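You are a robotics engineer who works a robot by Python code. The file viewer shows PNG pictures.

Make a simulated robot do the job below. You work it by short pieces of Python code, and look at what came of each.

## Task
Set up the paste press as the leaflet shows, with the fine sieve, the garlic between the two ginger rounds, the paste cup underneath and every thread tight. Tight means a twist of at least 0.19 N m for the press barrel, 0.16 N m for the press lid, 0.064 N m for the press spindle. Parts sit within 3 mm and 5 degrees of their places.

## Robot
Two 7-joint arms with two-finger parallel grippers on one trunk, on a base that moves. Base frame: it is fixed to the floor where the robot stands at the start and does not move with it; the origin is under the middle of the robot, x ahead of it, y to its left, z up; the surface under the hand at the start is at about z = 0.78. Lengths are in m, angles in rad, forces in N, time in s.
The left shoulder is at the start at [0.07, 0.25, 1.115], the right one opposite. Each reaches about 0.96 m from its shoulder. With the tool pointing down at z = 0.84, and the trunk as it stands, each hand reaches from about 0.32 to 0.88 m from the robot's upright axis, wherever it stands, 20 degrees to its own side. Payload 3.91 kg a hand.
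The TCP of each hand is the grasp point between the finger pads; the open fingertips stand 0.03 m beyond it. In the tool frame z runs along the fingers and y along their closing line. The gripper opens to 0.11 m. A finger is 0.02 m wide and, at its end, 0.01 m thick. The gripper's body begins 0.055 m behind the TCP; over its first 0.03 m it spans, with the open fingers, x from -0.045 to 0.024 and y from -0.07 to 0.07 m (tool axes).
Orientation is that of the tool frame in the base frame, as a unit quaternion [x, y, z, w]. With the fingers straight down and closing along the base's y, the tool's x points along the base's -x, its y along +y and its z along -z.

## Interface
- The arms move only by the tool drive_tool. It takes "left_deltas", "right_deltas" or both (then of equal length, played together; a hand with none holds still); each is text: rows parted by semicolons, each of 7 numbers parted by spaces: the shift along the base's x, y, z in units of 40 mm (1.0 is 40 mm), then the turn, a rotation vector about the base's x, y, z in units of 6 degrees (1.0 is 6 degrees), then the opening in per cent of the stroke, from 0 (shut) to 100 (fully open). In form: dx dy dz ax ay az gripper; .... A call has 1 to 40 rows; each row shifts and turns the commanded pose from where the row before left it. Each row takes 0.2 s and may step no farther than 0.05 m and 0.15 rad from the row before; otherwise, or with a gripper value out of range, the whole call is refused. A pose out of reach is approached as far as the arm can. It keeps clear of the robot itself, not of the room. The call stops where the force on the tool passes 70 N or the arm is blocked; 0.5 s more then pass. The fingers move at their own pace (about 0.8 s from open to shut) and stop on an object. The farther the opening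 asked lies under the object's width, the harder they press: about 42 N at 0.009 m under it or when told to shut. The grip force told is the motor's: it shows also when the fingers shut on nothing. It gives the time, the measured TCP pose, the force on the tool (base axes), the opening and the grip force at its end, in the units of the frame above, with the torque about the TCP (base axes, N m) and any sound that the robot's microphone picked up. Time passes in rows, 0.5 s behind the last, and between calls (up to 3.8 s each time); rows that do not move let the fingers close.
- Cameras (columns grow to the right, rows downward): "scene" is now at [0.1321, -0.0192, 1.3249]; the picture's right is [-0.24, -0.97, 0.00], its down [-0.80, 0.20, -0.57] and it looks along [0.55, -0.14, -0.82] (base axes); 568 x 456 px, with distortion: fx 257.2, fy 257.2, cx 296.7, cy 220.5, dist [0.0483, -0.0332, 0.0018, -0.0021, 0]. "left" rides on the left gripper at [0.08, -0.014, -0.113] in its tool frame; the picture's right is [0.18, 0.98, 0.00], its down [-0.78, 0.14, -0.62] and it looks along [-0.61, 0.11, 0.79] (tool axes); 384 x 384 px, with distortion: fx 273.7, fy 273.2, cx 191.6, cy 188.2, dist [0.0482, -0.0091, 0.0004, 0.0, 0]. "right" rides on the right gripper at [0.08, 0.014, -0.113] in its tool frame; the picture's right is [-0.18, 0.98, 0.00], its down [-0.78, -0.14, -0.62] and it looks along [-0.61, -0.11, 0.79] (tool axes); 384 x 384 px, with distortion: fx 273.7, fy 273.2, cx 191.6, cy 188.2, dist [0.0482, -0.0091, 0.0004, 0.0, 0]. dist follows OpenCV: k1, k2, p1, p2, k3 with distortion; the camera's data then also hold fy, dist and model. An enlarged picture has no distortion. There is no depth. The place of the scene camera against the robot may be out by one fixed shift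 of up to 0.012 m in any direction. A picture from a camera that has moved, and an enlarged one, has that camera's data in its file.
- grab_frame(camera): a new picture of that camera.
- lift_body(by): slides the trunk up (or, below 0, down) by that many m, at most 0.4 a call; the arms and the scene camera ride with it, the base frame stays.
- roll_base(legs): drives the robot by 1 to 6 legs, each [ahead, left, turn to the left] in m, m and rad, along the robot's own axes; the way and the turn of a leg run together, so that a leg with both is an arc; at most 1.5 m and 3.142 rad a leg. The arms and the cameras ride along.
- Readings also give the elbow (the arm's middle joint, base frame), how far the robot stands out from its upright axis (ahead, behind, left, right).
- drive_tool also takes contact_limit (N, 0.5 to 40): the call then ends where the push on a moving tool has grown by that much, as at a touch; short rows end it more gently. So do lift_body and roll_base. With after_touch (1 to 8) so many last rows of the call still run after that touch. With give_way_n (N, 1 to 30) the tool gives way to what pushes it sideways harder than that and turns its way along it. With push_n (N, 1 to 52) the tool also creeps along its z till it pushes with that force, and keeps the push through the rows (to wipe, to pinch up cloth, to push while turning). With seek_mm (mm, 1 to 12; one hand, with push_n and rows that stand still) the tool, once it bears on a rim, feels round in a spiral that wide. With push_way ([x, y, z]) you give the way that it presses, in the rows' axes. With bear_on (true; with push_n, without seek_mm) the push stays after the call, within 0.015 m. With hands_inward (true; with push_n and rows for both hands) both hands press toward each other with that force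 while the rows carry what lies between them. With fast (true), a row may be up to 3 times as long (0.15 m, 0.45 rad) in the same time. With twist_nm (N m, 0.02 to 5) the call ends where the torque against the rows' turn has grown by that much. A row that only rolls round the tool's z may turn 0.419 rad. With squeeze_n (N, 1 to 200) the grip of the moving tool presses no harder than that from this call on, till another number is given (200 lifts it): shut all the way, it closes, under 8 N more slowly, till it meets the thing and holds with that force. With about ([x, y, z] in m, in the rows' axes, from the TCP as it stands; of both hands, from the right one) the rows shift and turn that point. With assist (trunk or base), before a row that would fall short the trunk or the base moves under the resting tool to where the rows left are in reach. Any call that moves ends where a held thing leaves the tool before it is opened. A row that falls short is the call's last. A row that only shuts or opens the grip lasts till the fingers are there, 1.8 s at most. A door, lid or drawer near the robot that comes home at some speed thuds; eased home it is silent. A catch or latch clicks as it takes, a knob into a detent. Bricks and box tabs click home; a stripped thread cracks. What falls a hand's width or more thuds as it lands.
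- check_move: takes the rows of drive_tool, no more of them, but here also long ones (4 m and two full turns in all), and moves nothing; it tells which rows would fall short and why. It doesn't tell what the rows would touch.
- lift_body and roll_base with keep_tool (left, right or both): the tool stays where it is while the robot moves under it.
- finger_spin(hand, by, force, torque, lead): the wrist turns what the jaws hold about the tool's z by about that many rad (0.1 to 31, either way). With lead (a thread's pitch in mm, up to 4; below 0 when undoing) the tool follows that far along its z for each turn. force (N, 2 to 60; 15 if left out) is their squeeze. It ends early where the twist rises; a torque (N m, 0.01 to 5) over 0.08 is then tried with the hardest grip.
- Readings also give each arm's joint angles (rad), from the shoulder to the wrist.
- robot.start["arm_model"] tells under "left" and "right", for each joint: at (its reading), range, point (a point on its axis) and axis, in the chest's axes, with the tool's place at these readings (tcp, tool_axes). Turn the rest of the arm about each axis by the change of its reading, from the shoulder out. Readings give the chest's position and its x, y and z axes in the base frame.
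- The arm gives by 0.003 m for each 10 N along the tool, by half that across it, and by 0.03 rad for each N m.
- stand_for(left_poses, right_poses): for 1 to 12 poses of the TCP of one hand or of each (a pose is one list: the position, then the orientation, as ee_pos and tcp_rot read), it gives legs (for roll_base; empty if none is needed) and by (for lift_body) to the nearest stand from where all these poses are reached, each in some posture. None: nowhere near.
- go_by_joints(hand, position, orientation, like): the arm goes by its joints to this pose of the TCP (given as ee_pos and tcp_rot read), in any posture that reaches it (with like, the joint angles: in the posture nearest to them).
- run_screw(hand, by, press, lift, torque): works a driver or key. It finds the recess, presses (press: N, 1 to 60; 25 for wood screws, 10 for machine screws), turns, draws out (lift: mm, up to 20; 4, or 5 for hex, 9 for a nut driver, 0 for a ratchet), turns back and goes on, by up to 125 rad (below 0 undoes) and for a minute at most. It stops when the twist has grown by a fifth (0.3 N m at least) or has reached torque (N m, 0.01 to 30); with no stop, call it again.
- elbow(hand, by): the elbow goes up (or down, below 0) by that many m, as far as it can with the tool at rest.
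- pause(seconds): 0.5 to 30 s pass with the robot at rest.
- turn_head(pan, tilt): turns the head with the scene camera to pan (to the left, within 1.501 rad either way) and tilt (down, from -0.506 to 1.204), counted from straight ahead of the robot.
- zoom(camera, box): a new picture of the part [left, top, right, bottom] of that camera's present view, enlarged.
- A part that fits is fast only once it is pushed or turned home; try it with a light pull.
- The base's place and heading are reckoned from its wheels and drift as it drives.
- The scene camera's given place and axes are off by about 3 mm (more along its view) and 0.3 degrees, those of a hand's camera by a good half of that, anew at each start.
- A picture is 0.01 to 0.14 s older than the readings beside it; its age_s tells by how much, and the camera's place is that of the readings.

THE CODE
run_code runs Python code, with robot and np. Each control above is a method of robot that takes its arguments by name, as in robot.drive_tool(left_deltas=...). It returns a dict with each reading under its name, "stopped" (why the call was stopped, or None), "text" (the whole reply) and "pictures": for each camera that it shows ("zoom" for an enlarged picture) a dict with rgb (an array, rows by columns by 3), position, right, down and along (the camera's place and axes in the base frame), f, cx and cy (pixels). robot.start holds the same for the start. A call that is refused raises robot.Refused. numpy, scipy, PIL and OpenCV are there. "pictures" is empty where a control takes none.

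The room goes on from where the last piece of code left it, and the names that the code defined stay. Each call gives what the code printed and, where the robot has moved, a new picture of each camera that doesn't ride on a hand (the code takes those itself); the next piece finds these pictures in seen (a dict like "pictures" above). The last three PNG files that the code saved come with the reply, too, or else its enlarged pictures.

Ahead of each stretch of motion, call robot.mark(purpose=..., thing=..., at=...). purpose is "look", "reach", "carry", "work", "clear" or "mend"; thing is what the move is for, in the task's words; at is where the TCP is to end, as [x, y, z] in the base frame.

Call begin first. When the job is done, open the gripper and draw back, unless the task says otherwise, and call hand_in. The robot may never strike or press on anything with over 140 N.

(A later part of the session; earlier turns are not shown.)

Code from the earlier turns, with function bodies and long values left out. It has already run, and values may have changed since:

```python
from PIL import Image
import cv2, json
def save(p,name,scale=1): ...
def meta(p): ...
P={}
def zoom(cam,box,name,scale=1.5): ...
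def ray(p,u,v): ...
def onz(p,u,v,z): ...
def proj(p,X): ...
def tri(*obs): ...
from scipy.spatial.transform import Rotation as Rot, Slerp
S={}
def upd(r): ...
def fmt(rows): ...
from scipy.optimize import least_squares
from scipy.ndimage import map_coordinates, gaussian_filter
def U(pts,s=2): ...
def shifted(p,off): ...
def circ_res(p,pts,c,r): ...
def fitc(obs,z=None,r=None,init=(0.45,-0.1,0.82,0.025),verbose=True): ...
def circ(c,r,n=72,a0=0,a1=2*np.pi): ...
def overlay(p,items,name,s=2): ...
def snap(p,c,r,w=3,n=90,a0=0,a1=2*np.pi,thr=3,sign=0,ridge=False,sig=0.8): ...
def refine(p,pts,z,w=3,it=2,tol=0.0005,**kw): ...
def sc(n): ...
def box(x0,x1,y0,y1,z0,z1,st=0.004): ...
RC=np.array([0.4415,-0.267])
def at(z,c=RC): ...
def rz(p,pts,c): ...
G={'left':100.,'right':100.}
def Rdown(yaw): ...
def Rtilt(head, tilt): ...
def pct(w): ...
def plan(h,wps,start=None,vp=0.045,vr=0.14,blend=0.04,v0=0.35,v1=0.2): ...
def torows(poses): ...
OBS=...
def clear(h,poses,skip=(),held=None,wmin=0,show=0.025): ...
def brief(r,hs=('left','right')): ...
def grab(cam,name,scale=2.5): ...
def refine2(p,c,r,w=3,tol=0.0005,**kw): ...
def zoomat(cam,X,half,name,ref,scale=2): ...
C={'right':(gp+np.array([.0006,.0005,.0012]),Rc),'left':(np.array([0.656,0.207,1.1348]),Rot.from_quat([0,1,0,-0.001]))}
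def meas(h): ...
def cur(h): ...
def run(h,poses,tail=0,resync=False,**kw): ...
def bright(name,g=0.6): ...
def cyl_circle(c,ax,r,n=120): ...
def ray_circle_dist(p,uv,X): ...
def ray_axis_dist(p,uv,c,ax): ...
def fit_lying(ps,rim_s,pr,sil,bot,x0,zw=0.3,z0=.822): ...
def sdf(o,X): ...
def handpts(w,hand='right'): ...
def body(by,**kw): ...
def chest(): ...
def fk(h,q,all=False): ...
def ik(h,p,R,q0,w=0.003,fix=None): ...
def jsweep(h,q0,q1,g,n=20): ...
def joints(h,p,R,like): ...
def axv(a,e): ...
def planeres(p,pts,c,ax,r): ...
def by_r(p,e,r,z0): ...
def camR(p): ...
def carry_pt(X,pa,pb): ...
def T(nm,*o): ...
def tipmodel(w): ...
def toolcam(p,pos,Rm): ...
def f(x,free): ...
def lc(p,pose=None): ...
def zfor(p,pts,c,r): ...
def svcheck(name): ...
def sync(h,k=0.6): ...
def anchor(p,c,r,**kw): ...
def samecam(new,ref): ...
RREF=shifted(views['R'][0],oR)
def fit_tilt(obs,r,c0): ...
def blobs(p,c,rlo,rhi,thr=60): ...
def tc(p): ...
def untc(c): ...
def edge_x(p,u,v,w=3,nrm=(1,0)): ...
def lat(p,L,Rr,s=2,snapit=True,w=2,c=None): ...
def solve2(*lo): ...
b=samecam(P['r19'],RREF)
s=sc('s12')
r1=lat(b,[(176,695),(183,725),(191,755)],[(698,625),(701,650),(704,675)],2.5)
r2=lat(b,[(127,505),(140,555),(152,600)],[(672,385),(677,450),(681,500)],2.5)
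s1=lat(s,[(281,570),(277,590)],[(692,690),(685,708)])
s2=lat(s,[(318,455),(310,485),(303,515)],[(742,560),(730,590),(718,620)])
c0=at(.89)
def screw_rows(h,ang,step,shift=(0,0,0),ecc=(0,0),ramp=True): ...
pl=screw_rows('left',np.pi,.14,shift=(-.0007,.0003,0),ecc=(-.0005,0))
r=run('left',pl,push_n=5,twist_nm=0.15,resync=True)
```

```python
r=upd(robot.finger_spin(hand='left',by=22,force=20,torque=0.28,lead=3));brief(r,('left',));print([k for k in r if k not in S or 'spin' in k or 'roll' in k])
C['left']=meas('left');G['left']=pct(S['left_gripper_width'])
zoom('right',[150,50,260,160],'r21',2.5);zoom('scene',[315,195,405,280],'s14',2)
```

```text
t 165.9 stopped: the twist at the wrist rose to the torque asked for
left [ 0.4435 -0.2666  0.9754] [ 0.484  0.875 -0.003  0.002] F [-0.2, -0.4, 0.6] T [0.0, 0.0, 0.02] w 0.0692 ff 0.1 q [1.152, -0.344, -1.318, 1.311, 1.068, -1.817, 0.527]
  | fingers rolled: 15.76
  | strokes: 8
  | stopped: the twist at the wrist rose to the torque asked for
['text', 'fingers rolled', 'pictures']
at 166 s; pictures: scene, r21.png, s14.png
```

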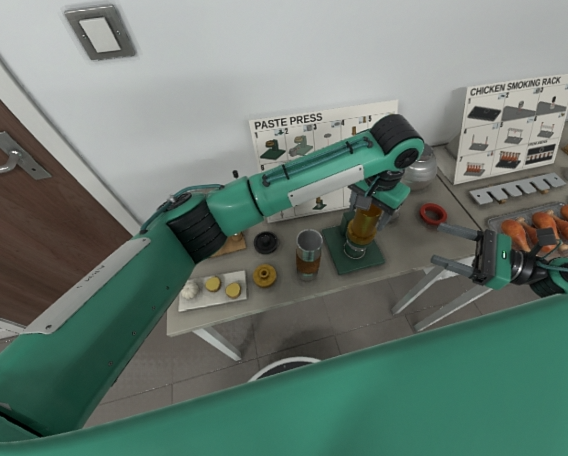

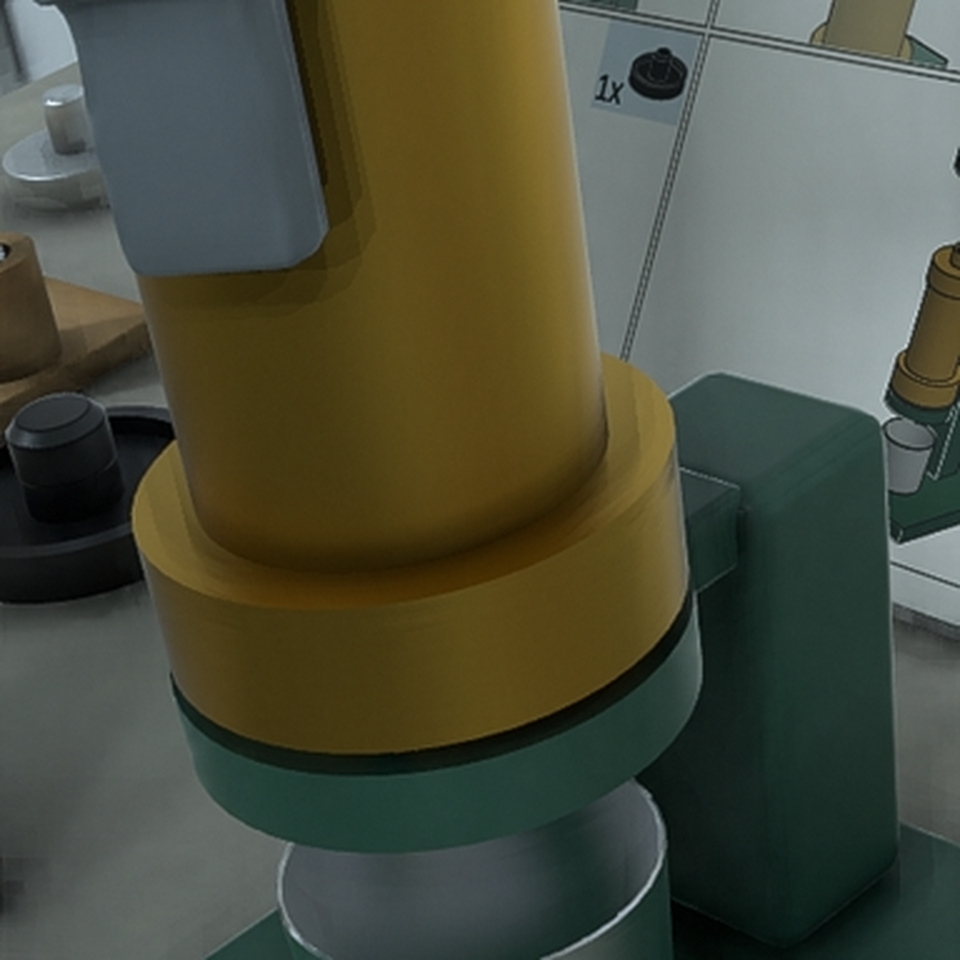

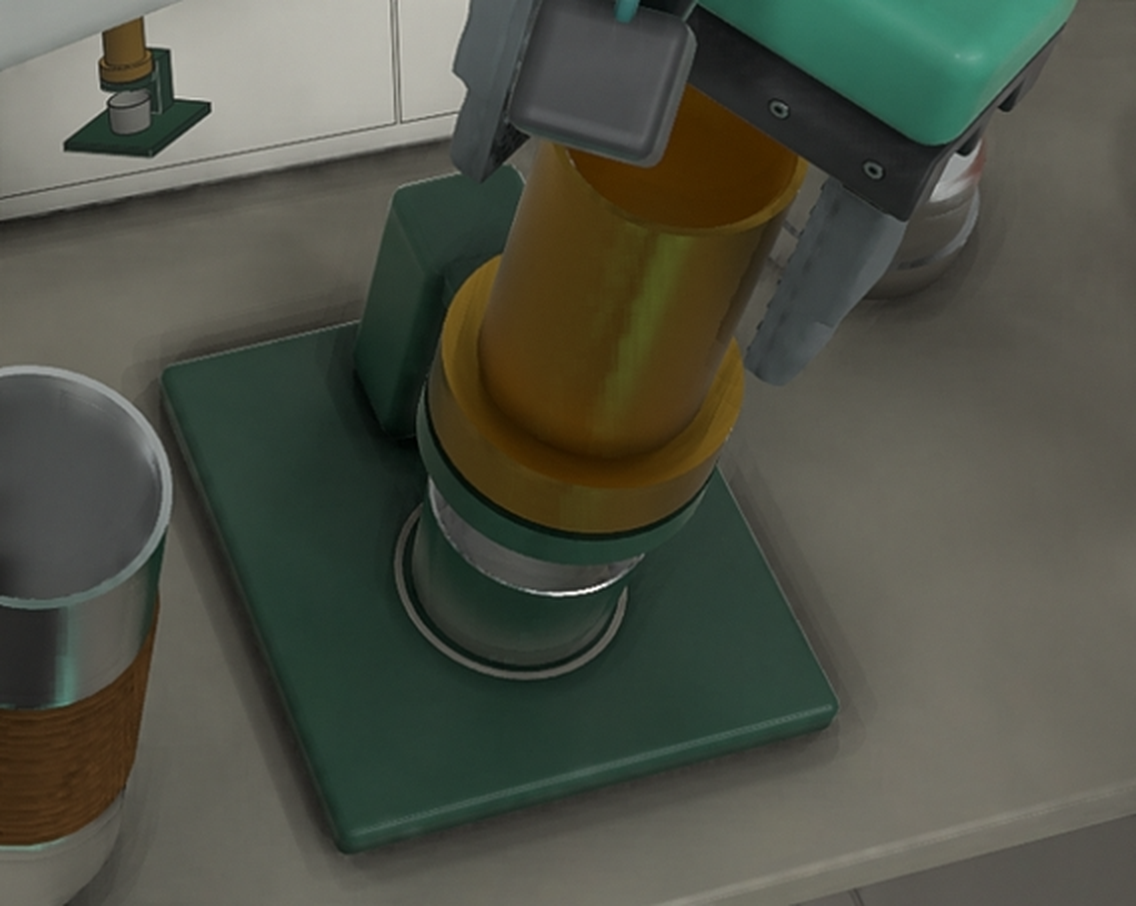

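```python
print(S['left_elbow'])
OBS['barrel']=('c',.4415,-.267,.0275,.87,.989);OBS['ring']=('c',.4415,-.267,.036,.864,.90)
b=sc('sB');im=np.asarray(b['rgb']).astype(np.uint8)
# top view of the tray at the gingers' top height
xs=np.arange(.47,.37,-.0002);ys=np.arange(.23,.05,-.0002);X,Y=np.meshgrid(xs,ys,indexing='ij')
q=proj(b,np.stack([X.ravel(),Y.ravel(),np.full(X.size,.8)],1)).astype(np.float32)
top=cv2.remap(im,q[:,0].reshape(X.shape),q[:,1].reshape(X.shape),cv2.INTER_CUBIC);Image.fromarray(top).save('o1.png')
hsv=cv2.cvtColor(top,cv2.COLOR_RGB2HSV);m=((hsv[...,0]>=25)&(hsv[...,0]<35)&(hsv[...,1]>90)).astype(np.uint8);m=cv2.morphologyEx(m,cv2.MORPH_OPEN,np.ones((5,5)))
for cn in cv2.findContours(m,cv2.RETR_EXTERNAL,cv2.CHAIN_APPROX_NONE)[0]:
    if cv2.contourArea(cn)<5000: continue
    pts=np.stack([xs[cn[:,0,1]],ys[cn[:,0,0]]],1);print('centre',pts.mean(0))
    print({a:round(1000*np.ptp(pts@[np.cos(np.radians(a)),np.sin(np.radians(a))]),1) for a in range(0,180,15)})
```

```text
[0.4118, 0.0979, 1.0831]
at 166 s; pictures: o1.png
```

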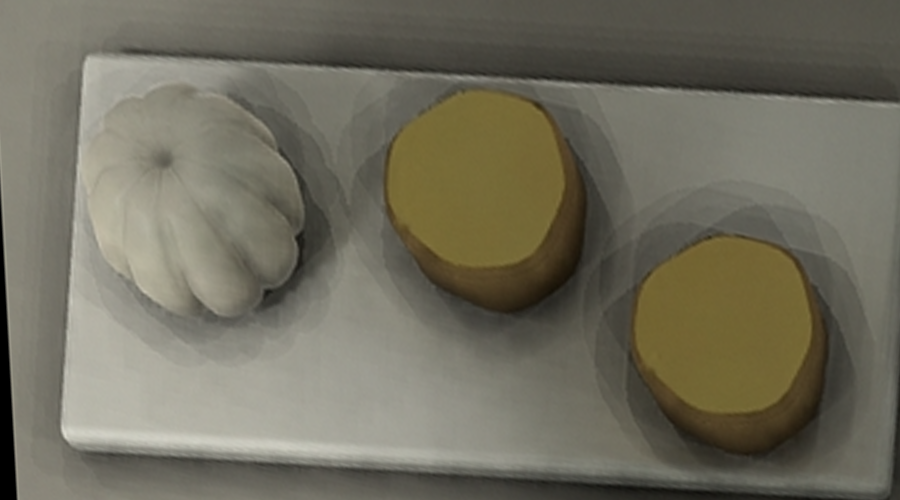

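```python
p0,R0=C['left'];gA=np.array([.404,.0855,.80])
pl=plan('left',[(p0+[0,0,.075],R0,None,.03),(np.array([.43,-.10,1.06]),Rdown(-15),pct(.062),.08),(gA+[0,-.005,.17],Rdown(35),pct(.058),.08),(gA+[0,0,.06],Rdown(41),pct(.056))])
clear('left',pl,show=.04);print(robot.check_move(left_deltas=fmt(torows(pl)))['text'])
robot.mark(purpose='reach',thing='ginger round',at=[.404,.0855,.823])
run('left',pl);sync('left');print(S['left_elbow'])
grab('left','l12');a=lc(zoomat('left',gA,50,'l12g',lc(P['l12'])))
P['s15']=robot.grab_frame(camera='scene')['pictures']['scene'];zoom('scene',[330,175,410,255],'s15b',2)
```

```text
rows 17 clear: {'tumbler': (np.float64(38.7), 9, 'tip'), 'lid': (np.float64(29.3), 16, 'tip'), 'gA': (np.float64(29.8), 16, 'tip'), 'gB': (np.float64(37.7), 16, 'tip'), 'barrel': (np.float64(4.7), 1, 'tip')}
every row is in reach
t 169.9 stopped: None
left [0.4024 0.0854 0.861 ] [-0.349  0.937  0.003  0.002] F [0.7, 0.6, 0.0] T [0.01, -0.03, 0.0] w 0.0559 ff 0.1 q [1.096, 0.585, -1.588, 2.131, 1.084, -1.552, 2.267]
  | left joints allow a turn about the tool's z of: [5.585, -1.047]
  err mm [-1.6 -0.1  1. ] deg [ 0.4  -0.09 -0.14]
[0.3767, 0.4543, 1.0681]
at 170 s; pictures: scene, l12.png, l12g.png, s15b.png
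```

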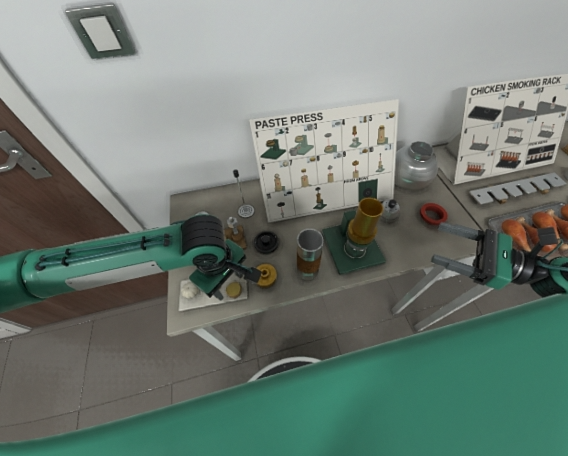

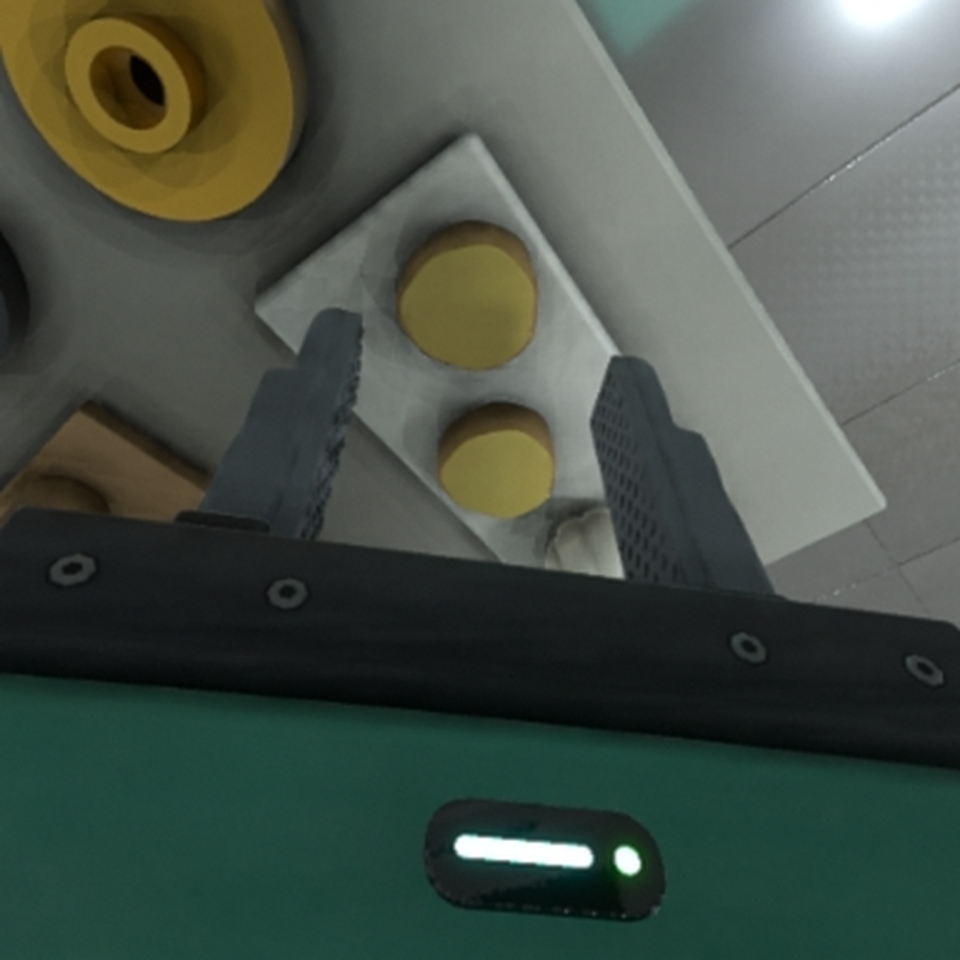

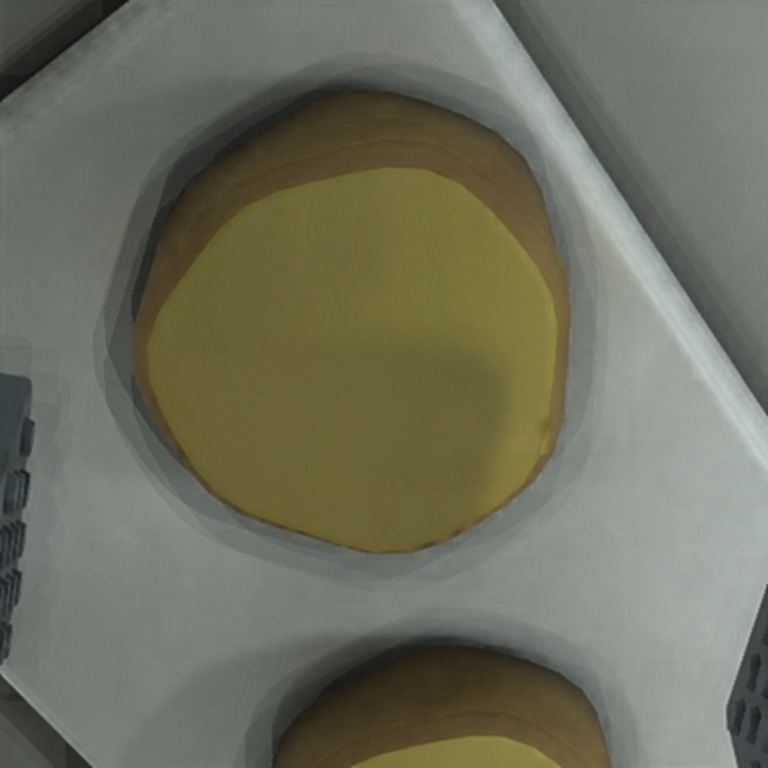

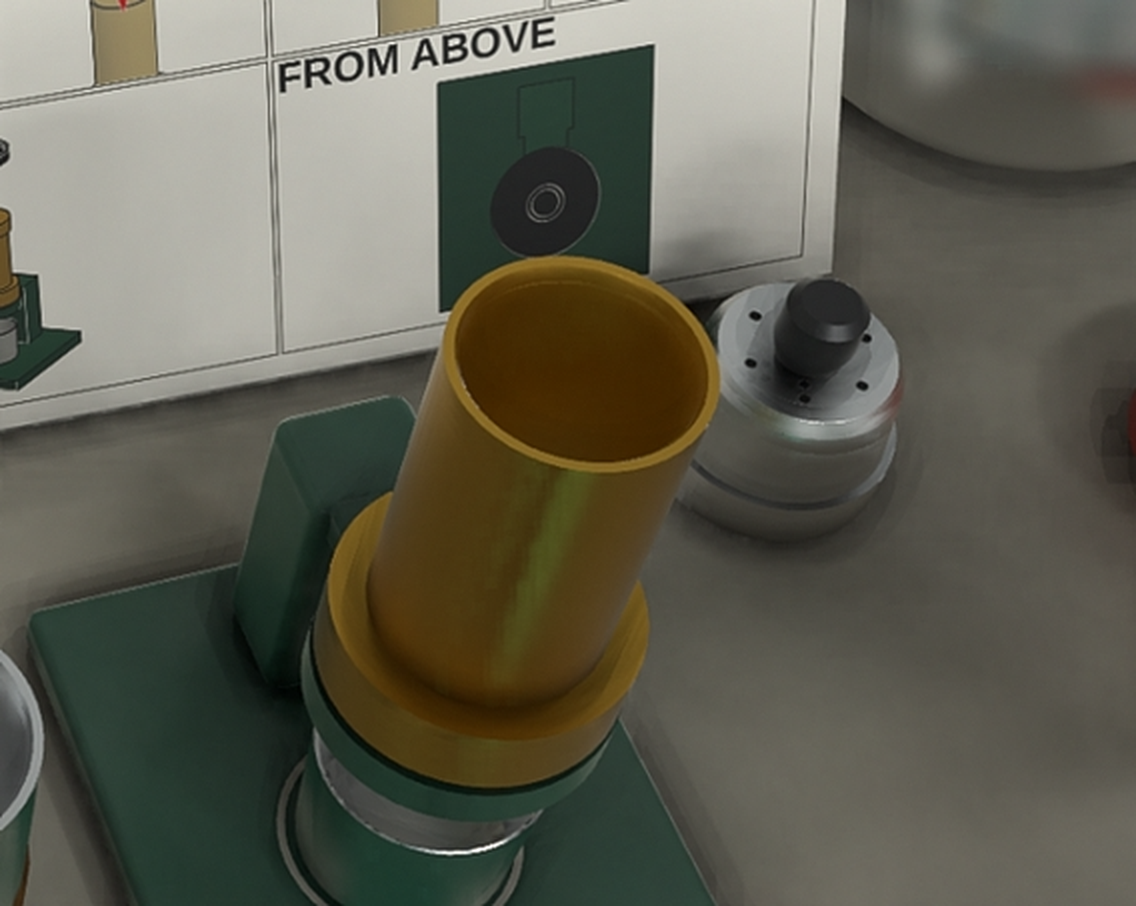

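```python
a=lc(P['l12g'])
def face_centre(p,z,seed):
    im=np.asarray(p['rgb']).astype(float);g=im[...,1]/np.maximum(im[...,0],1);sat=1-im[...,2]/np.maximum(im[...,0],1)
    m=((gaussian_filter(g,1)>.86)&(gaussian_filter(sat,1)>.35)).astype(np.uint8);n,lab=cv2.connectedComponents(m);m=(lab==lab[int(seed[1]),int(seed[0])]).astype(np.uint8)
    cn=max(cv2.findContours(m,cv2.RETR_EXTERNAL,cv2.CHAIN_APPROX_NONE)[0],key=len)[:,0];W=np.array([onz(p,u,v,z)[:2] for u,v in cn[::3]]).astype(np.float32)
    M=cv2.moments((W*1000).astype(np.float32));c=np.array([M['m10']/M['m00'],M['m01']/M['m00']])/1000;ce,re=cv2.minEnclosingCircle(W*1000)
    print('z',z,'centroid',np.round(c,4),'area r %.2f'%np.sqrt(abs(M['m00'])/np.pi),'encl',np.round(ce,1),round(re,1));return np.array([c[0],c[1],z])
for z in(.798,.800,.802): face_centre(a,z,U((355,360)));face_centre(sc('sB'),z,U((591,490)))
print('outline',fitc([(a,U([(134,350),(160,230),(240,143),(350,90),(450,108),(520,160),(560,260),(570,340),(555,450),(490,520),(400,553),(250,520),(165,440)]))],z=.795))
print('tray corner',tri((lc(P['l12']),*U((470,140),2.5)),(sc('sB'),*U((736,578))),(P['r15b'],*U((305,570)))))
b=sc('s15b');c,rr,e=refine2(b,at(.9886),.027,w=6,thr=2);
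b=lc(P['l12']);print('lid boss',fitc([(b,U([(66,65),(80,28),(110,17),(160,42),(191,105),(178,143),(145,153),(90,122)],2.5))],r=.012,init=(0,0,.808,.012)))
```

```text
z 0.798 centroid [0.4047 0.0829] area r 18.77 encl [402.5  81.9] 21.5
z 0.798 centroid [0.4065 0.0855] area r 17.43 encl [406.6  85.4] 18.8
z 0.8 centroid [0.4041 0.0822] area r 18.56 encl [401.9  81.3] 21.3
z 0.8 centroid [0.4055 0.0851] area r 17.37 encl [405.6  85.1] 18.7
z 0.802 centroid [0.4035 0.0815] area r 18.35 encl [401.3  80.6] 21.1
z 0.802 centroid [0.4045 0.0847] area r 17.30 encl [404.6  84.7] 18.6
c [0.4043 0.0828 0.795 ] r 0.0211 rms mm 1.05
outline (array([0.40428988, 0.0827633 , 0.795     ]), np.float64(0.021071258659928316))
tray corner (array([0.3796084 , 0.05384637, 0.78247149]), [np.float64(0.0015811266631031435), np.float64(0.001387436770144112), np.float64(0.001720750832427736)])
64 pts c [ 0.4425 -0.2665  0.9886] r 0.0262 rms 0.25
c [ 0.4253 -0.0027  0.8116] r 0.012 rms mm 0.07
lid boss (array([ 0.42528902, -0.00273811,  0.81157716]), 0.012)
at 170 s; pictures: none, as the robot has not moved
```

```python
g=np.array([.4045,.0826,.8225])
pl=plan('left',[(g+[0,0,.012],None,pct(.052),.008),(g,None,pct(.05))],vp=.016);clear('left',pl,skip=['gA'])
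pl+=[(g,pl[-1][1],0.)]
run('left',pl,tail=1,squeeze_n=11)
a=zoom('left',[125,85,260,220],'l13',2)
```

```text
rows 5 clear: {'table': (np.float64(12.5), 4, 'tip'), 'lid': (np.float64(17.1), 4, 'fing'), 'gB': (np.float64(24.7), 4, 'tip'), 'tray': (np.float64(7.5), 4, 'tip')}
t 173.0 stopped: None
left [0.404  0.0827 0.8225] [-0.349  0.937  0.004 -0.001] F [-0.3, 0.1, 0.1] T [0.0, -0.02, 0.0] w 0.0354 ff 9.0 q [1.031, 0.571, -1.625, 2.058, 1.007, -1.492, 2.238]
  | left joints allow a turn about the tool's z of: [5.585, -1.222]
  err mm [-0.5  0.1  0. ] deg [ 0.39  0.27 -0.14]
at 173 s; pictures: scene, l13.png
```

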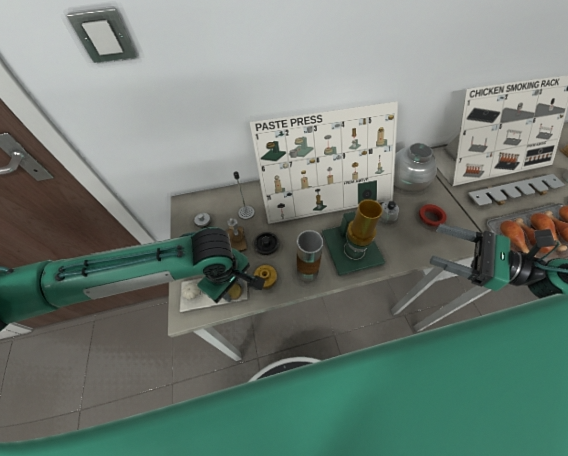

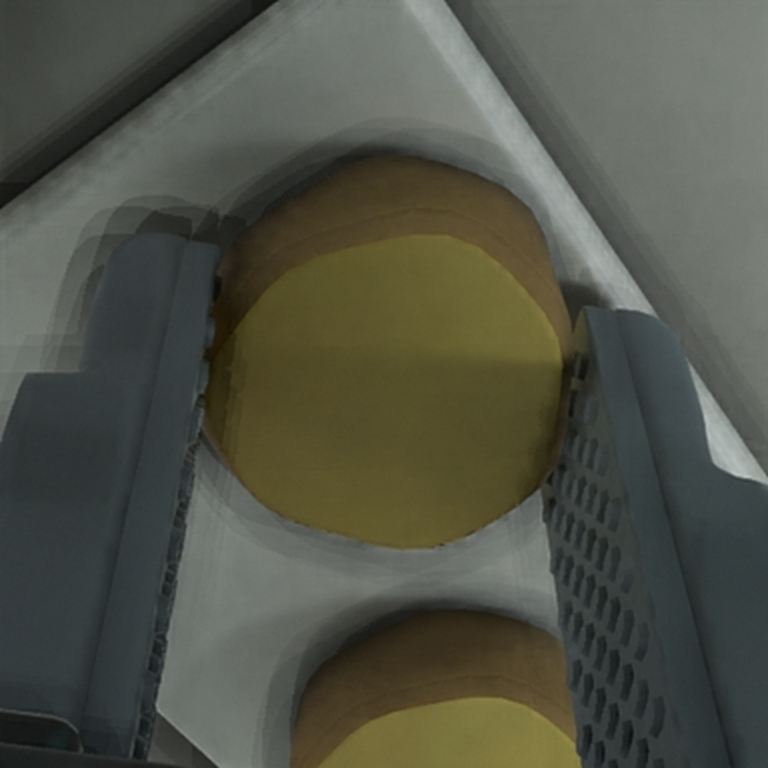

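```python
a=tc(P['l13']);fo=U([(208,385),(235,330),(290,270),(350,247),(420,235),(455,237),(500,266),(545,325),(562,370),(560,440),(548,478),(500,518),(440,546),(380,545),(310,527),(255,496),(220,440)])
def centroid(p,pts,z):
    W=np.array([onz(p,u,v,z)[:2] for u,v in pts]);M=cv2.moments((W*1000).astype(np.float32));return np.array([M['m10']/M['m00']/1000,M['m01']/M['m00']/1000,z]),np.sqrt(abs(M['m00'])/np.pi)
for z in(-.021,-.0225,-.024): print(centroid(a,fo,z))
del OBS['gA'];sync('left')
heldG=np.concatenate([circ((0,0,z),.02,24) for z in(.022,.039)])
def to_barrel(zt,yaw,held,w,via=None):
    p0,R0=C['left'];tp=at(zt)+[.0005,0,0]
    pl=plan('left',[(np.array([p0[0]+.003,p0[1]-.008,zt-.02]),R0,None,.11),(np.array([.44,-.10,zt+.045]),Rdown(yaw+8),None,.07),(tp+[0,.004,.03],Rdown(yaw),None,.03),(tp,Rdown(yaw),None)],vp=.044)
    clear('left',pl,held=held,wmin=w,show=.035);print(robot.check_move(left_deltas=fmt(torows(pl)))['text']);return pl
pl=to_barrel(1.04,15,heldG,.036)
robot.mark(purpose='carry',thing='ginger round',at=[.4415,-.267,1.02])
run('left',pl);sync('left');print(S['left_elbow'])
zoom('left',[115,55,265,205],'l14',2);zoom('scene',[340,175,405,235],'s16',2);zoom('right',[130,0,250,110],'r22',2)
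```

```text
(array([ 5.06426116e-05, -6.28406086e-04, -2.10000000e-02]), np.float64(17.57568694267485))
(array([-0.00084431, -0.00081119, -0.0225    ]), np.float64(17.77242965342666))
(array([-0.00173927, -0.00099397, -0.024     ]), np.float64(17.969172439897356))
rows 15 clear: {'table': (np.float64(10.9), 0, 'held'), 'lid': (np.float64(25.3), 0, 'tip'), 'gB': (np.float64(18.7), 0, 'held'), 'tray': (np.float64(5.9), 0, 'held'), 'barrel': (np.float64(12.0), 14, 'held')}
every row is in reach
t 176.5 stopped: None
left [ 0.4401 -0.2662  1.0395] [-0.131  0.991  0.004  0.   ] F [0.2, -0.9, -0.2] T [0.0, 0.0, 0.01] w 0.0354 ff 9.3 q [1.473, -0.325, -1.478, 1.316, 1.45, -1.67, 1.892]
  | left joints allow a turn about the tool's z of: [4.887, -1.047]
  err mm [-1.9  0.8 -0.5] deg [0.45 0.06 0.06]
[0.4415, 0.1034, 1.1968]
at 176 s; pictures: scene, l14.png, s16.png, r22.png
```

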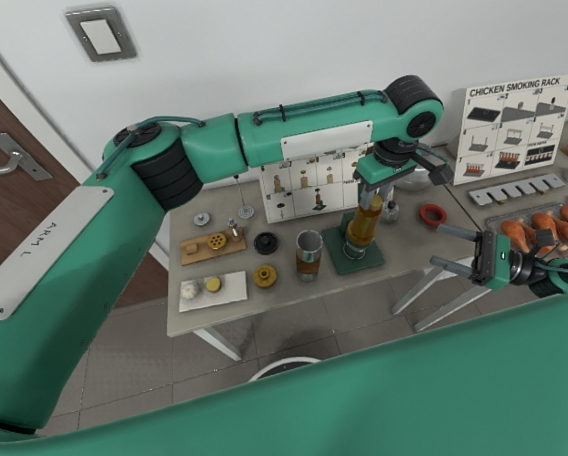

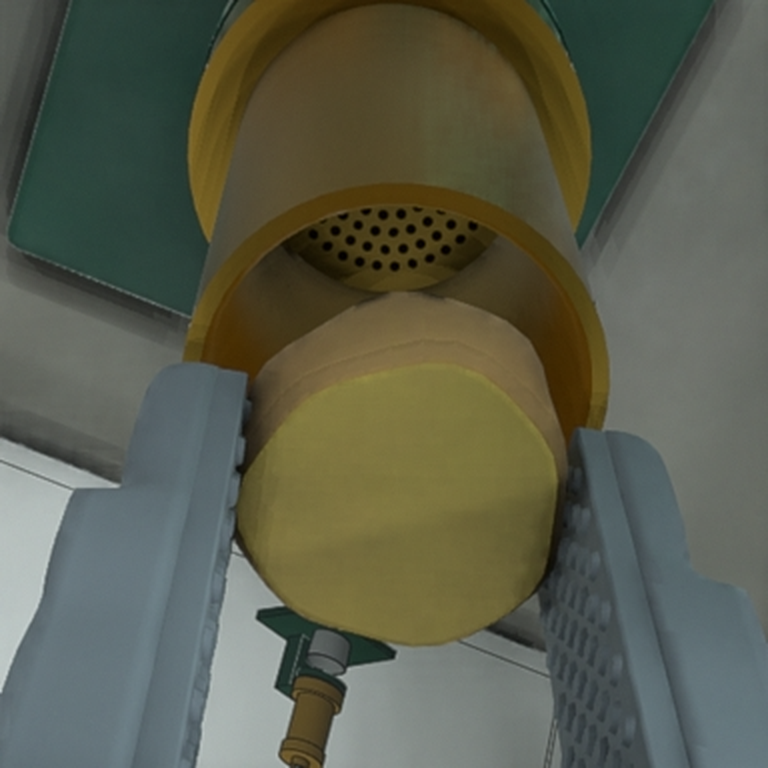

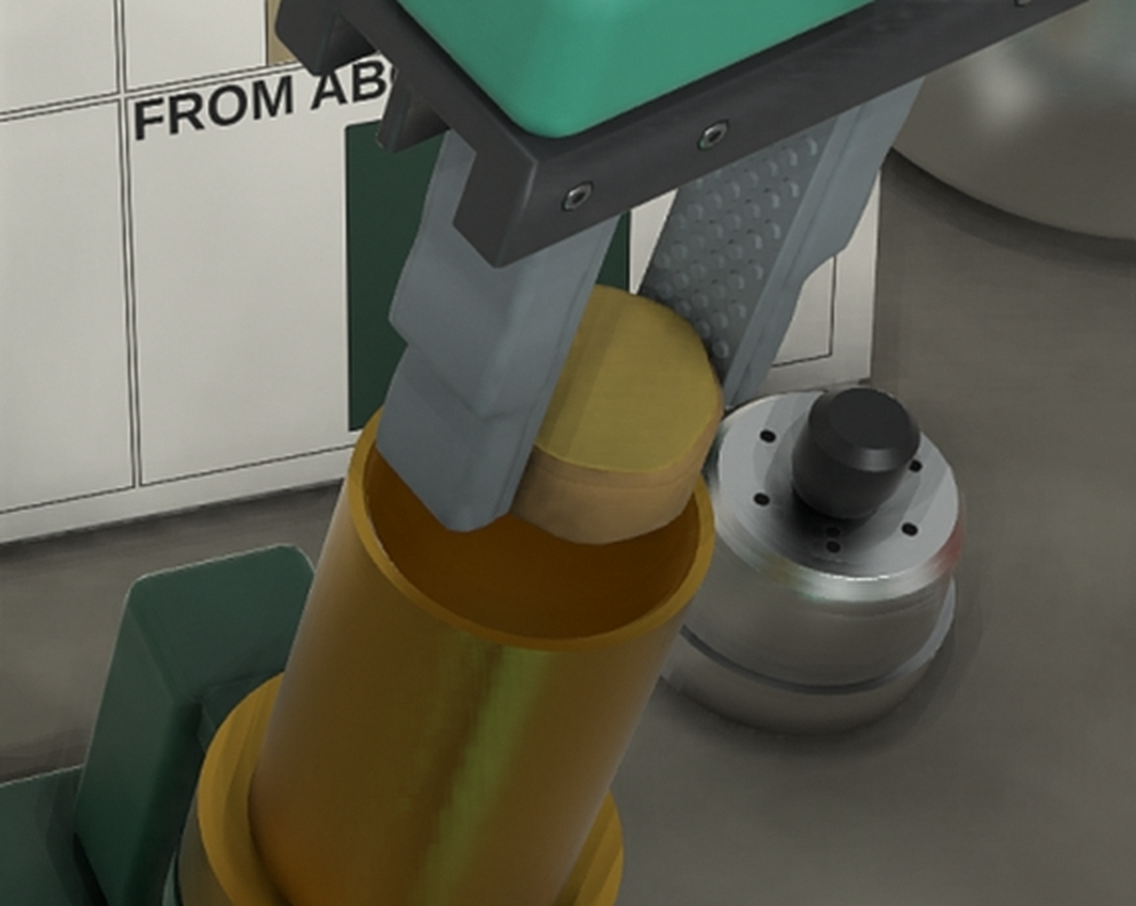

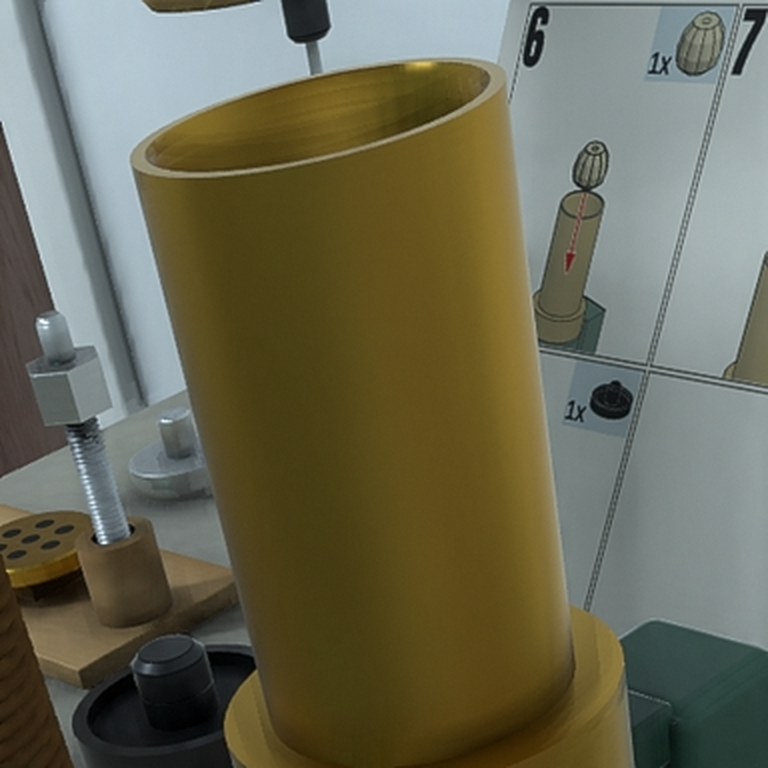

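```python
def rim_in(name,pts=None,z=.9886):
    a=lc(P[name]);p0,R0=C['left']
    c=np.array([p0[0],p0[1],z]) if pts is None else fitc([(a,U(pts))],r=.027,init=(0,0,z,.027),verbose=False)[0]
    if pts is not None: fitc([(a,U(pts))],r=.027,init=(0,0,z,.027));fitc([(a,U(pts))],z=z)
    return c
c=rim_in('l14',[(184,355),(205,300),(250,235),(320,194),(400,182),(480,200),(550,248),(595,315),(609,380),(603,425)])
a=lc(P['l14']);print('flange',fitc([(a,U([(188,150),(198,90),(235,25),(210,240),(590,140),(575,70),(540,15),(580,235)]))],r=.0355,init=(0,0,.9,.035)))
b=sc('s16');s1=lat(b,[(335,515),(310,585),(285,660)],[(690,590),(660,665),(630,735)]);s2=lat(b,[(590,290)],[(712,440),(700,472)],snapit=False)
p0,R0=C['left'];print('ginger centre',p0+R0.apply([-.0008,.0004,.0225]))
```

```text
c [ 0.4412 -0.2666  0.9892] r 0.027 rms mm 0.2
c [ 0.4414 -0.2665  0.9886] r 0.0271 rms mm 0.2
c [ 0.4415 -0.2668  0.902 ] r 0.0355 rms mm 0.28
flange (array([ 0.44154563, -0.26675339,  0.90204587]), 0.0355)
  az -39 off 0.87 r 27.22
  az -39 off -8.34 r 11.72
ginger centre [ 0.44152921 -0.26592657  1.0172    ]
at 176 s; pictures: none, as the robot has not moved
```

```python
p0,R0=C['left'];g=np.array([p0[0]-.0002,p0[1]-.0006,1.0208])
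pl=plan('left',[(g,None,None)],vp=.012);pl+=[pl[-1],pl[-1]]
run('left',pl)
zoom('scene',[340,175,405,235],'s16',2);zoom('right',[130,0,230,70],'r22',2);zoom('left',[115,75,265,225],'l14',2)
```

```text
t 177.8 stopped: None
left [ 0.441  -0.268   1.0208] [-0.131  0.991  0.002  0.002] F [0.1, -0.5, 0.1] T [0.02, 0.0, 0.0] w 0.0354 ff 8.6 q [1.461, -0.323, -1.52, 1.316, 1.443, -1.632, 1.894]
  | left joints allow a turn about the tool's z of: [4.887, -1.047]
  err mm [ 0.3 -0.9  0. ] deg [ 0.26 -0.2   0.06]
at 178 s; pictures: scene, s16.png, r22.png, l14.png
```

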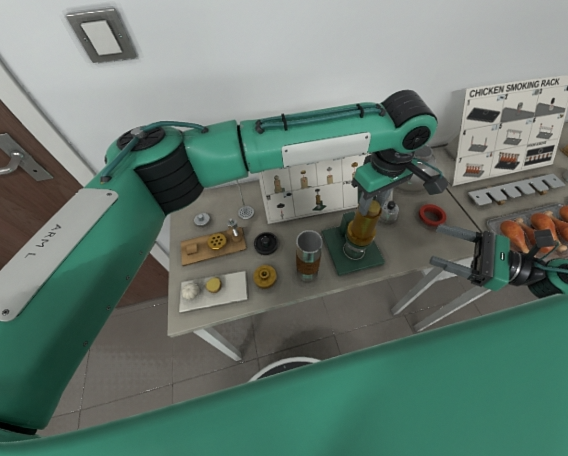

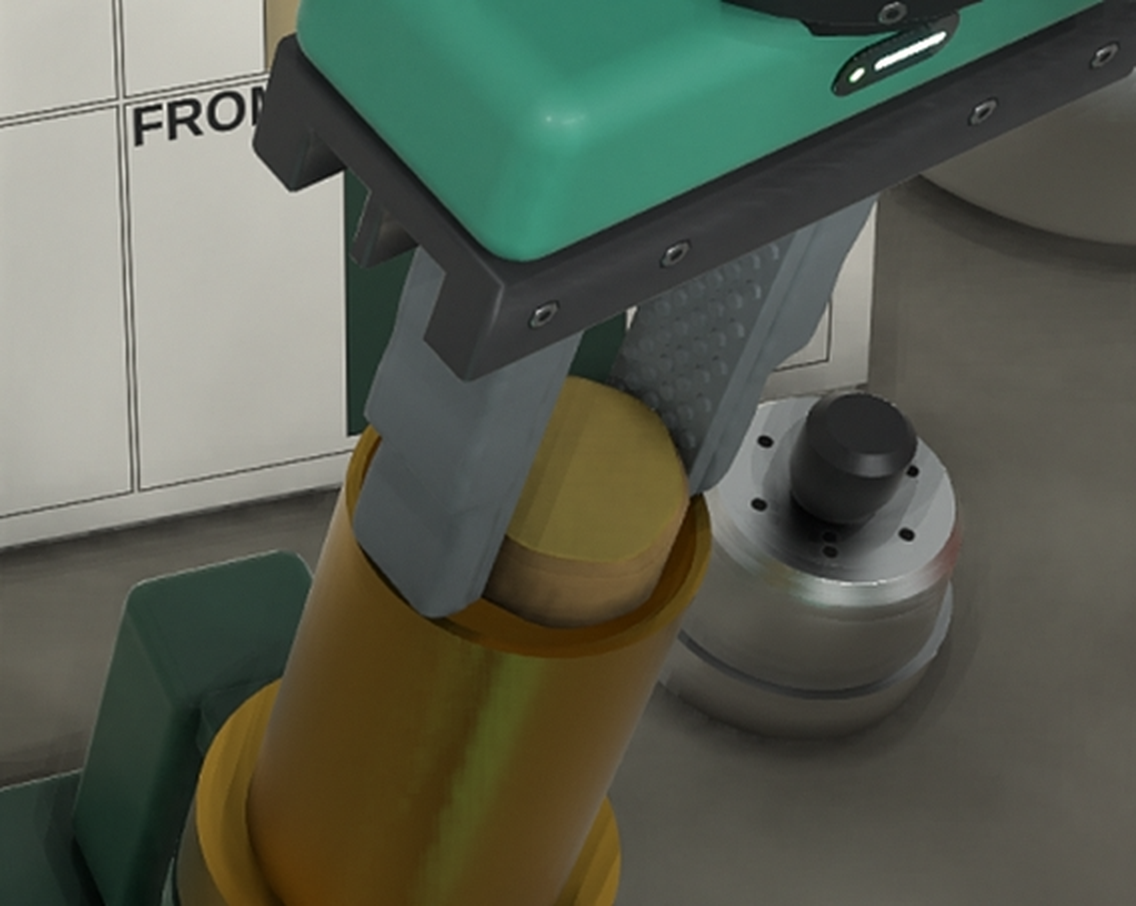

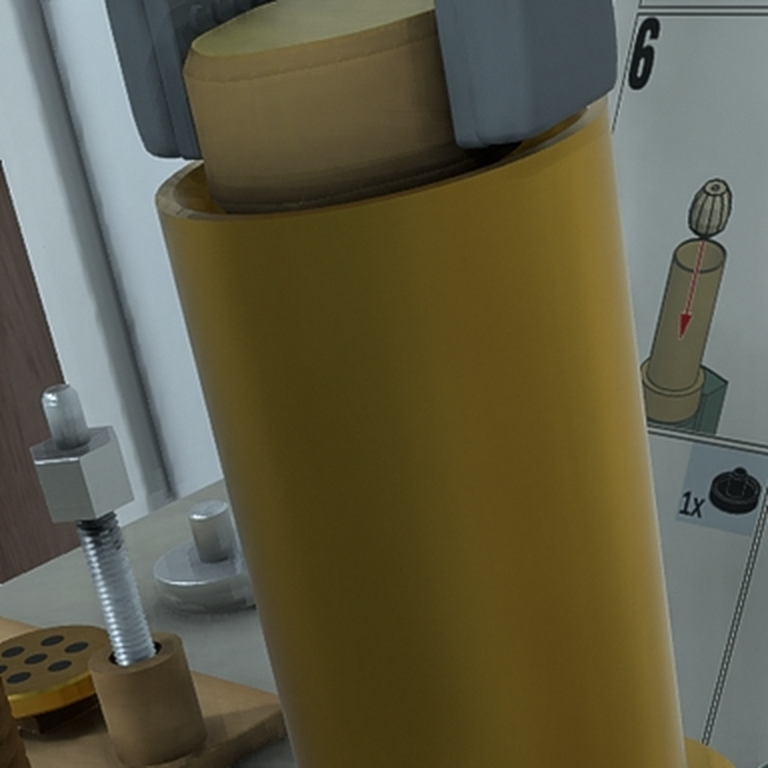

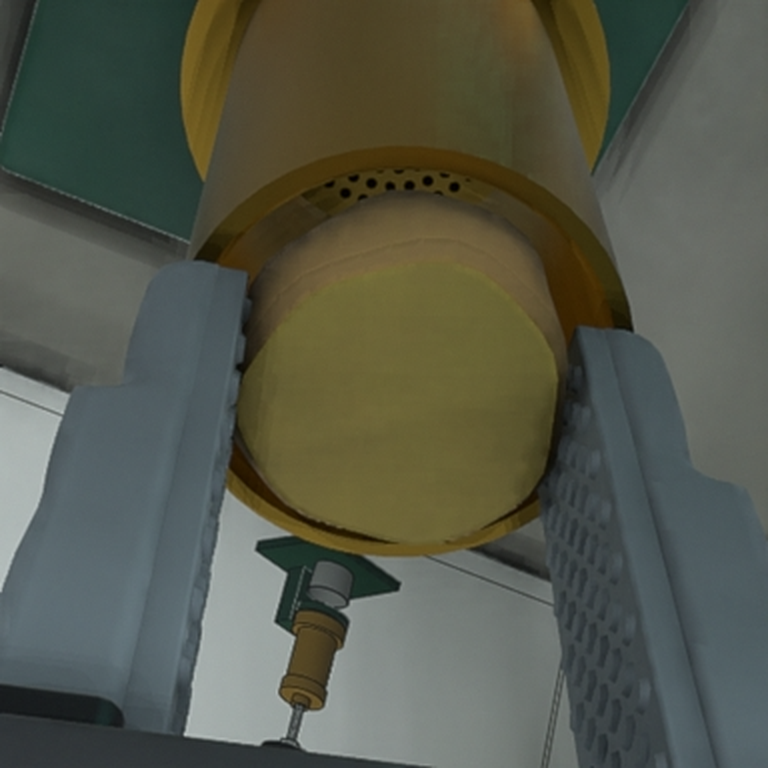

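```python
c=rim_in('l14',[(194,262),(250,196),(330,156),(410,146),(490,163),(570,218),(620,280),(634,325),(228,488),(300,535),(390,555),(470,547),(540,515)])
p0,R0=C['left'];gc=p0+R0.apply([-.0008,.0004,.0225]);off=c[:2]-gc[:2];print('off mm',1000*off)
def drop(w,thing,rise=.075,shift=(0,0)):
    p0,R0=C['left'];top=p0+[shift[0],shift[1],rise]
    robot.mark(purpose='clear',thing=thing,at=list(map(float,top)))
    pl=[(p0,R0,0.),(p0,R0,pct(w))]+plan('left',[(top,None,None)],start=(p0,R0,pct(w)),vp=.035)
    run('left',pl);sync('left')
if np.linalg.norm(off)<.0015:
    drop(.056,'ginger round',shift=(.025,.012))
    grab('left','l15');zoomat('left',at(.95),45,'l15z',lc(P['l15']));bright('l15z.png',.7)
```

```text
c [ 0.4412 -0.2664  0.9891] r 0.027 rms mm 0.2
c [ 0.4414 -0.2663  0.9886] r 0.0271 rms mm 0.2
off mm [-0.17297283  0.12939175]
t 179.7 stopped: None
left [ 0.4646 -0.2565  1.0948] [-0.13   0.992  0.004  0.001] F [0.2, 1.0, -0.2] T [0.03, 0.0, -0.02] w 0.0565 ff 0.0 q [1.555, -0.304, -1.408, 1.283, 1.504, -1.731, 1.841]
  | left joints allow a turn about the tool's z of: [4.712, -1.222]
  | heard: thud
  err mm [-1.1 -1.4 -1. ] deg [ 0.47 -0.05 -0.07]
at 180 s; pictures: scene, l15.png, l15z.png
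```

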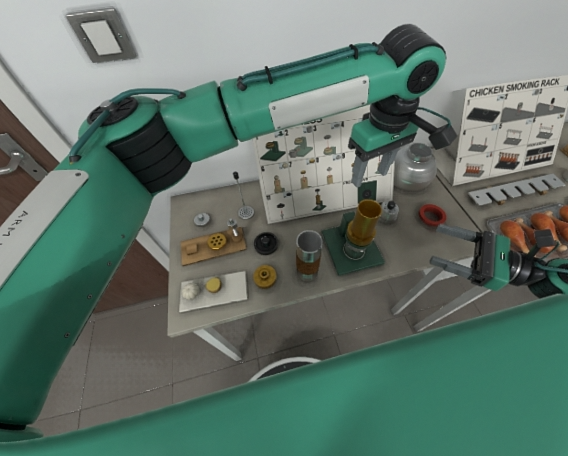

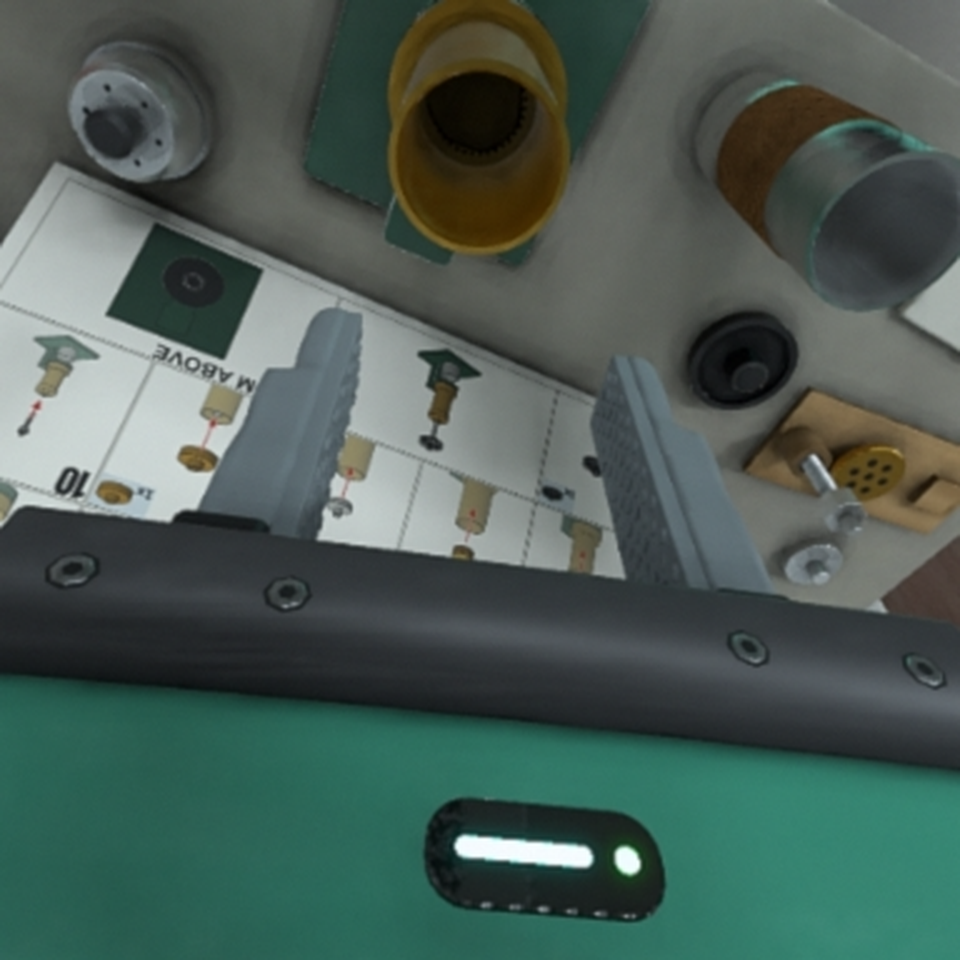

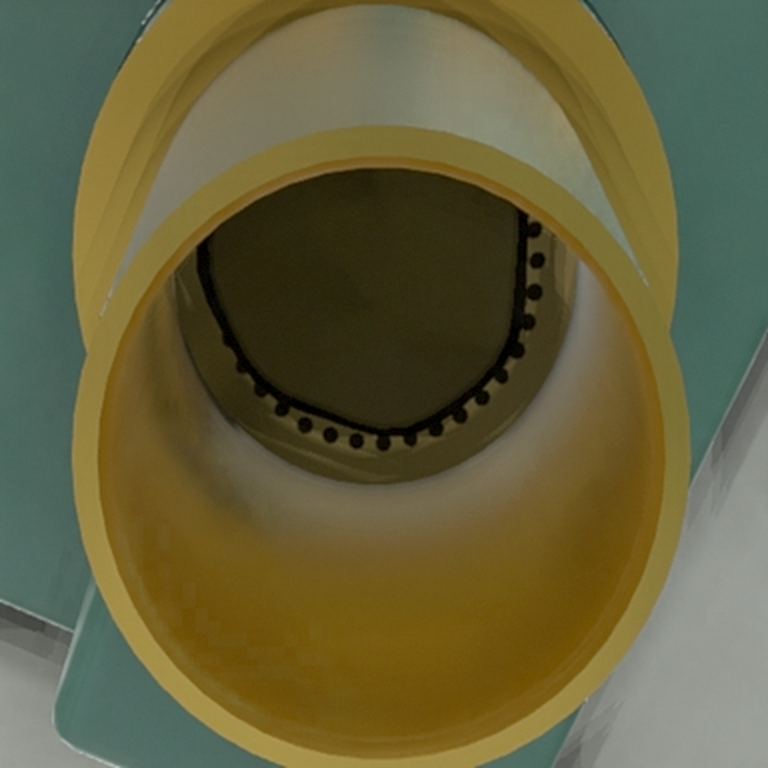

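```python
a=lc(P['l15z'])
rimp=U([(73,450),(105,315),(200,190),(300,137),(385,125),(500,147),(600,220),(665,330),(689,470),(655,605),(585,700),(480,760),(280,755),(160,675),(95,570)])
cr,_=fitc([(a,rimp)],r=.027,init=(0,0,.989,.027))
print('floor',fitc([(a,U([(176,275),(195,370),(260,448),(370,484),(470,460),(545,385),(577,290)]))],z=cr[2]-.0936))
shape=np.array([onz(tc(P['l13']),u,v,-.0225)[:2] for u,v in fo]);sc_=centroid(tc(P['l13']),fo,-.0225)[0][:2];shape=shape-sc_
def shapefit(a,pts,z,yaw0):
    W=np.array([onz(a,u,v,z)[:2] for u,v in pts]);poly=(shape*1000).astype(np.float32)
    def f(x):
        c,s=np.cos(x[2]),np.sin(x[2]);L=(W*1000-x[:2])@np.array([[c,-s],[s,c]])
        return [cv2.pointPolygonTest(poly,(float(p[0]),float(p[1])),True) for p in L]
    s=least_squares(f,[cr[0]*1000,cr[1]*1000,np.radians(yaw0+180)],diff_step=1e-4,x_scale=[1,1,.1]);print('offset mm',np.round(s.x[:2]-cr[:2]*1000,1),'yaw',np.degrees(s.x[2])-180,'rms',np.std(s.fun),np.mean(s.fun));return s.x
shapefit(a,U([(212,245),(216,295),(240,345),(285,398),(335,417),(385,428),(440,412),(490,370),(515,330),(520,260),(518,210)]),cr[2]-.0936+.016,15)
# garlic profile from the side view
B=P['r15b'];gc=np.array([.4288,.1908])
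o=np.array(B['position']);d0=gc-o[:2];D=np.linalg.norm(d0)
for uv in[(137,220),(145,185),(170,157),(215,142),(245,143),(290,170),(322,210),(327,245),(150,270),(185,305),(230,311)]:
    oo,d=ray(B,*U(uv));t=D/(d[:2]@d0/D);X=oo+t*d;print(uv,'lat %.1f z %.4f'%(1000*np.cross(np.r_[d0/D,0],np.r_[X[:2]-gc,0])[2],X[2]))
```

```text
c [ 0.4411 -0.2675  0.9878] r 0.027 rms mm 0.16
c [ 0.4415 -0.2679  0.8942] r 0.0242 rms mm 0.2
floor (array([ 0.44148588, -0.26788708,  0.8941529 ]), np.float64(0.024249955325594985))
offset mm [-3.1 -2.6] yaw 13.11699662332586 rms 0.1463718264126337 0.0440394807943646
(137, 220) lat 19.6 z 0.8076
(145, 185) lat 14.4 z 0.8141
(170, 157) lat 6.7 z 0.8180
(215, 142) lat -3.8 z 0.8177
(245, 143) lat -9.7 z 0.8153
(290, 170) lat -16.2 z 0.8063
(322, 210) lat -18.9 z 0.7953
(327, 245) lat -16.4 z 0.7874
(150, 270) lat 22.3 z 0.7962
(185, 305) lat 18.9 z 0.7860
(230, 311) lat 10.4 z 0.7810
at 180 s; pictures: none, as the robot has not moved
```

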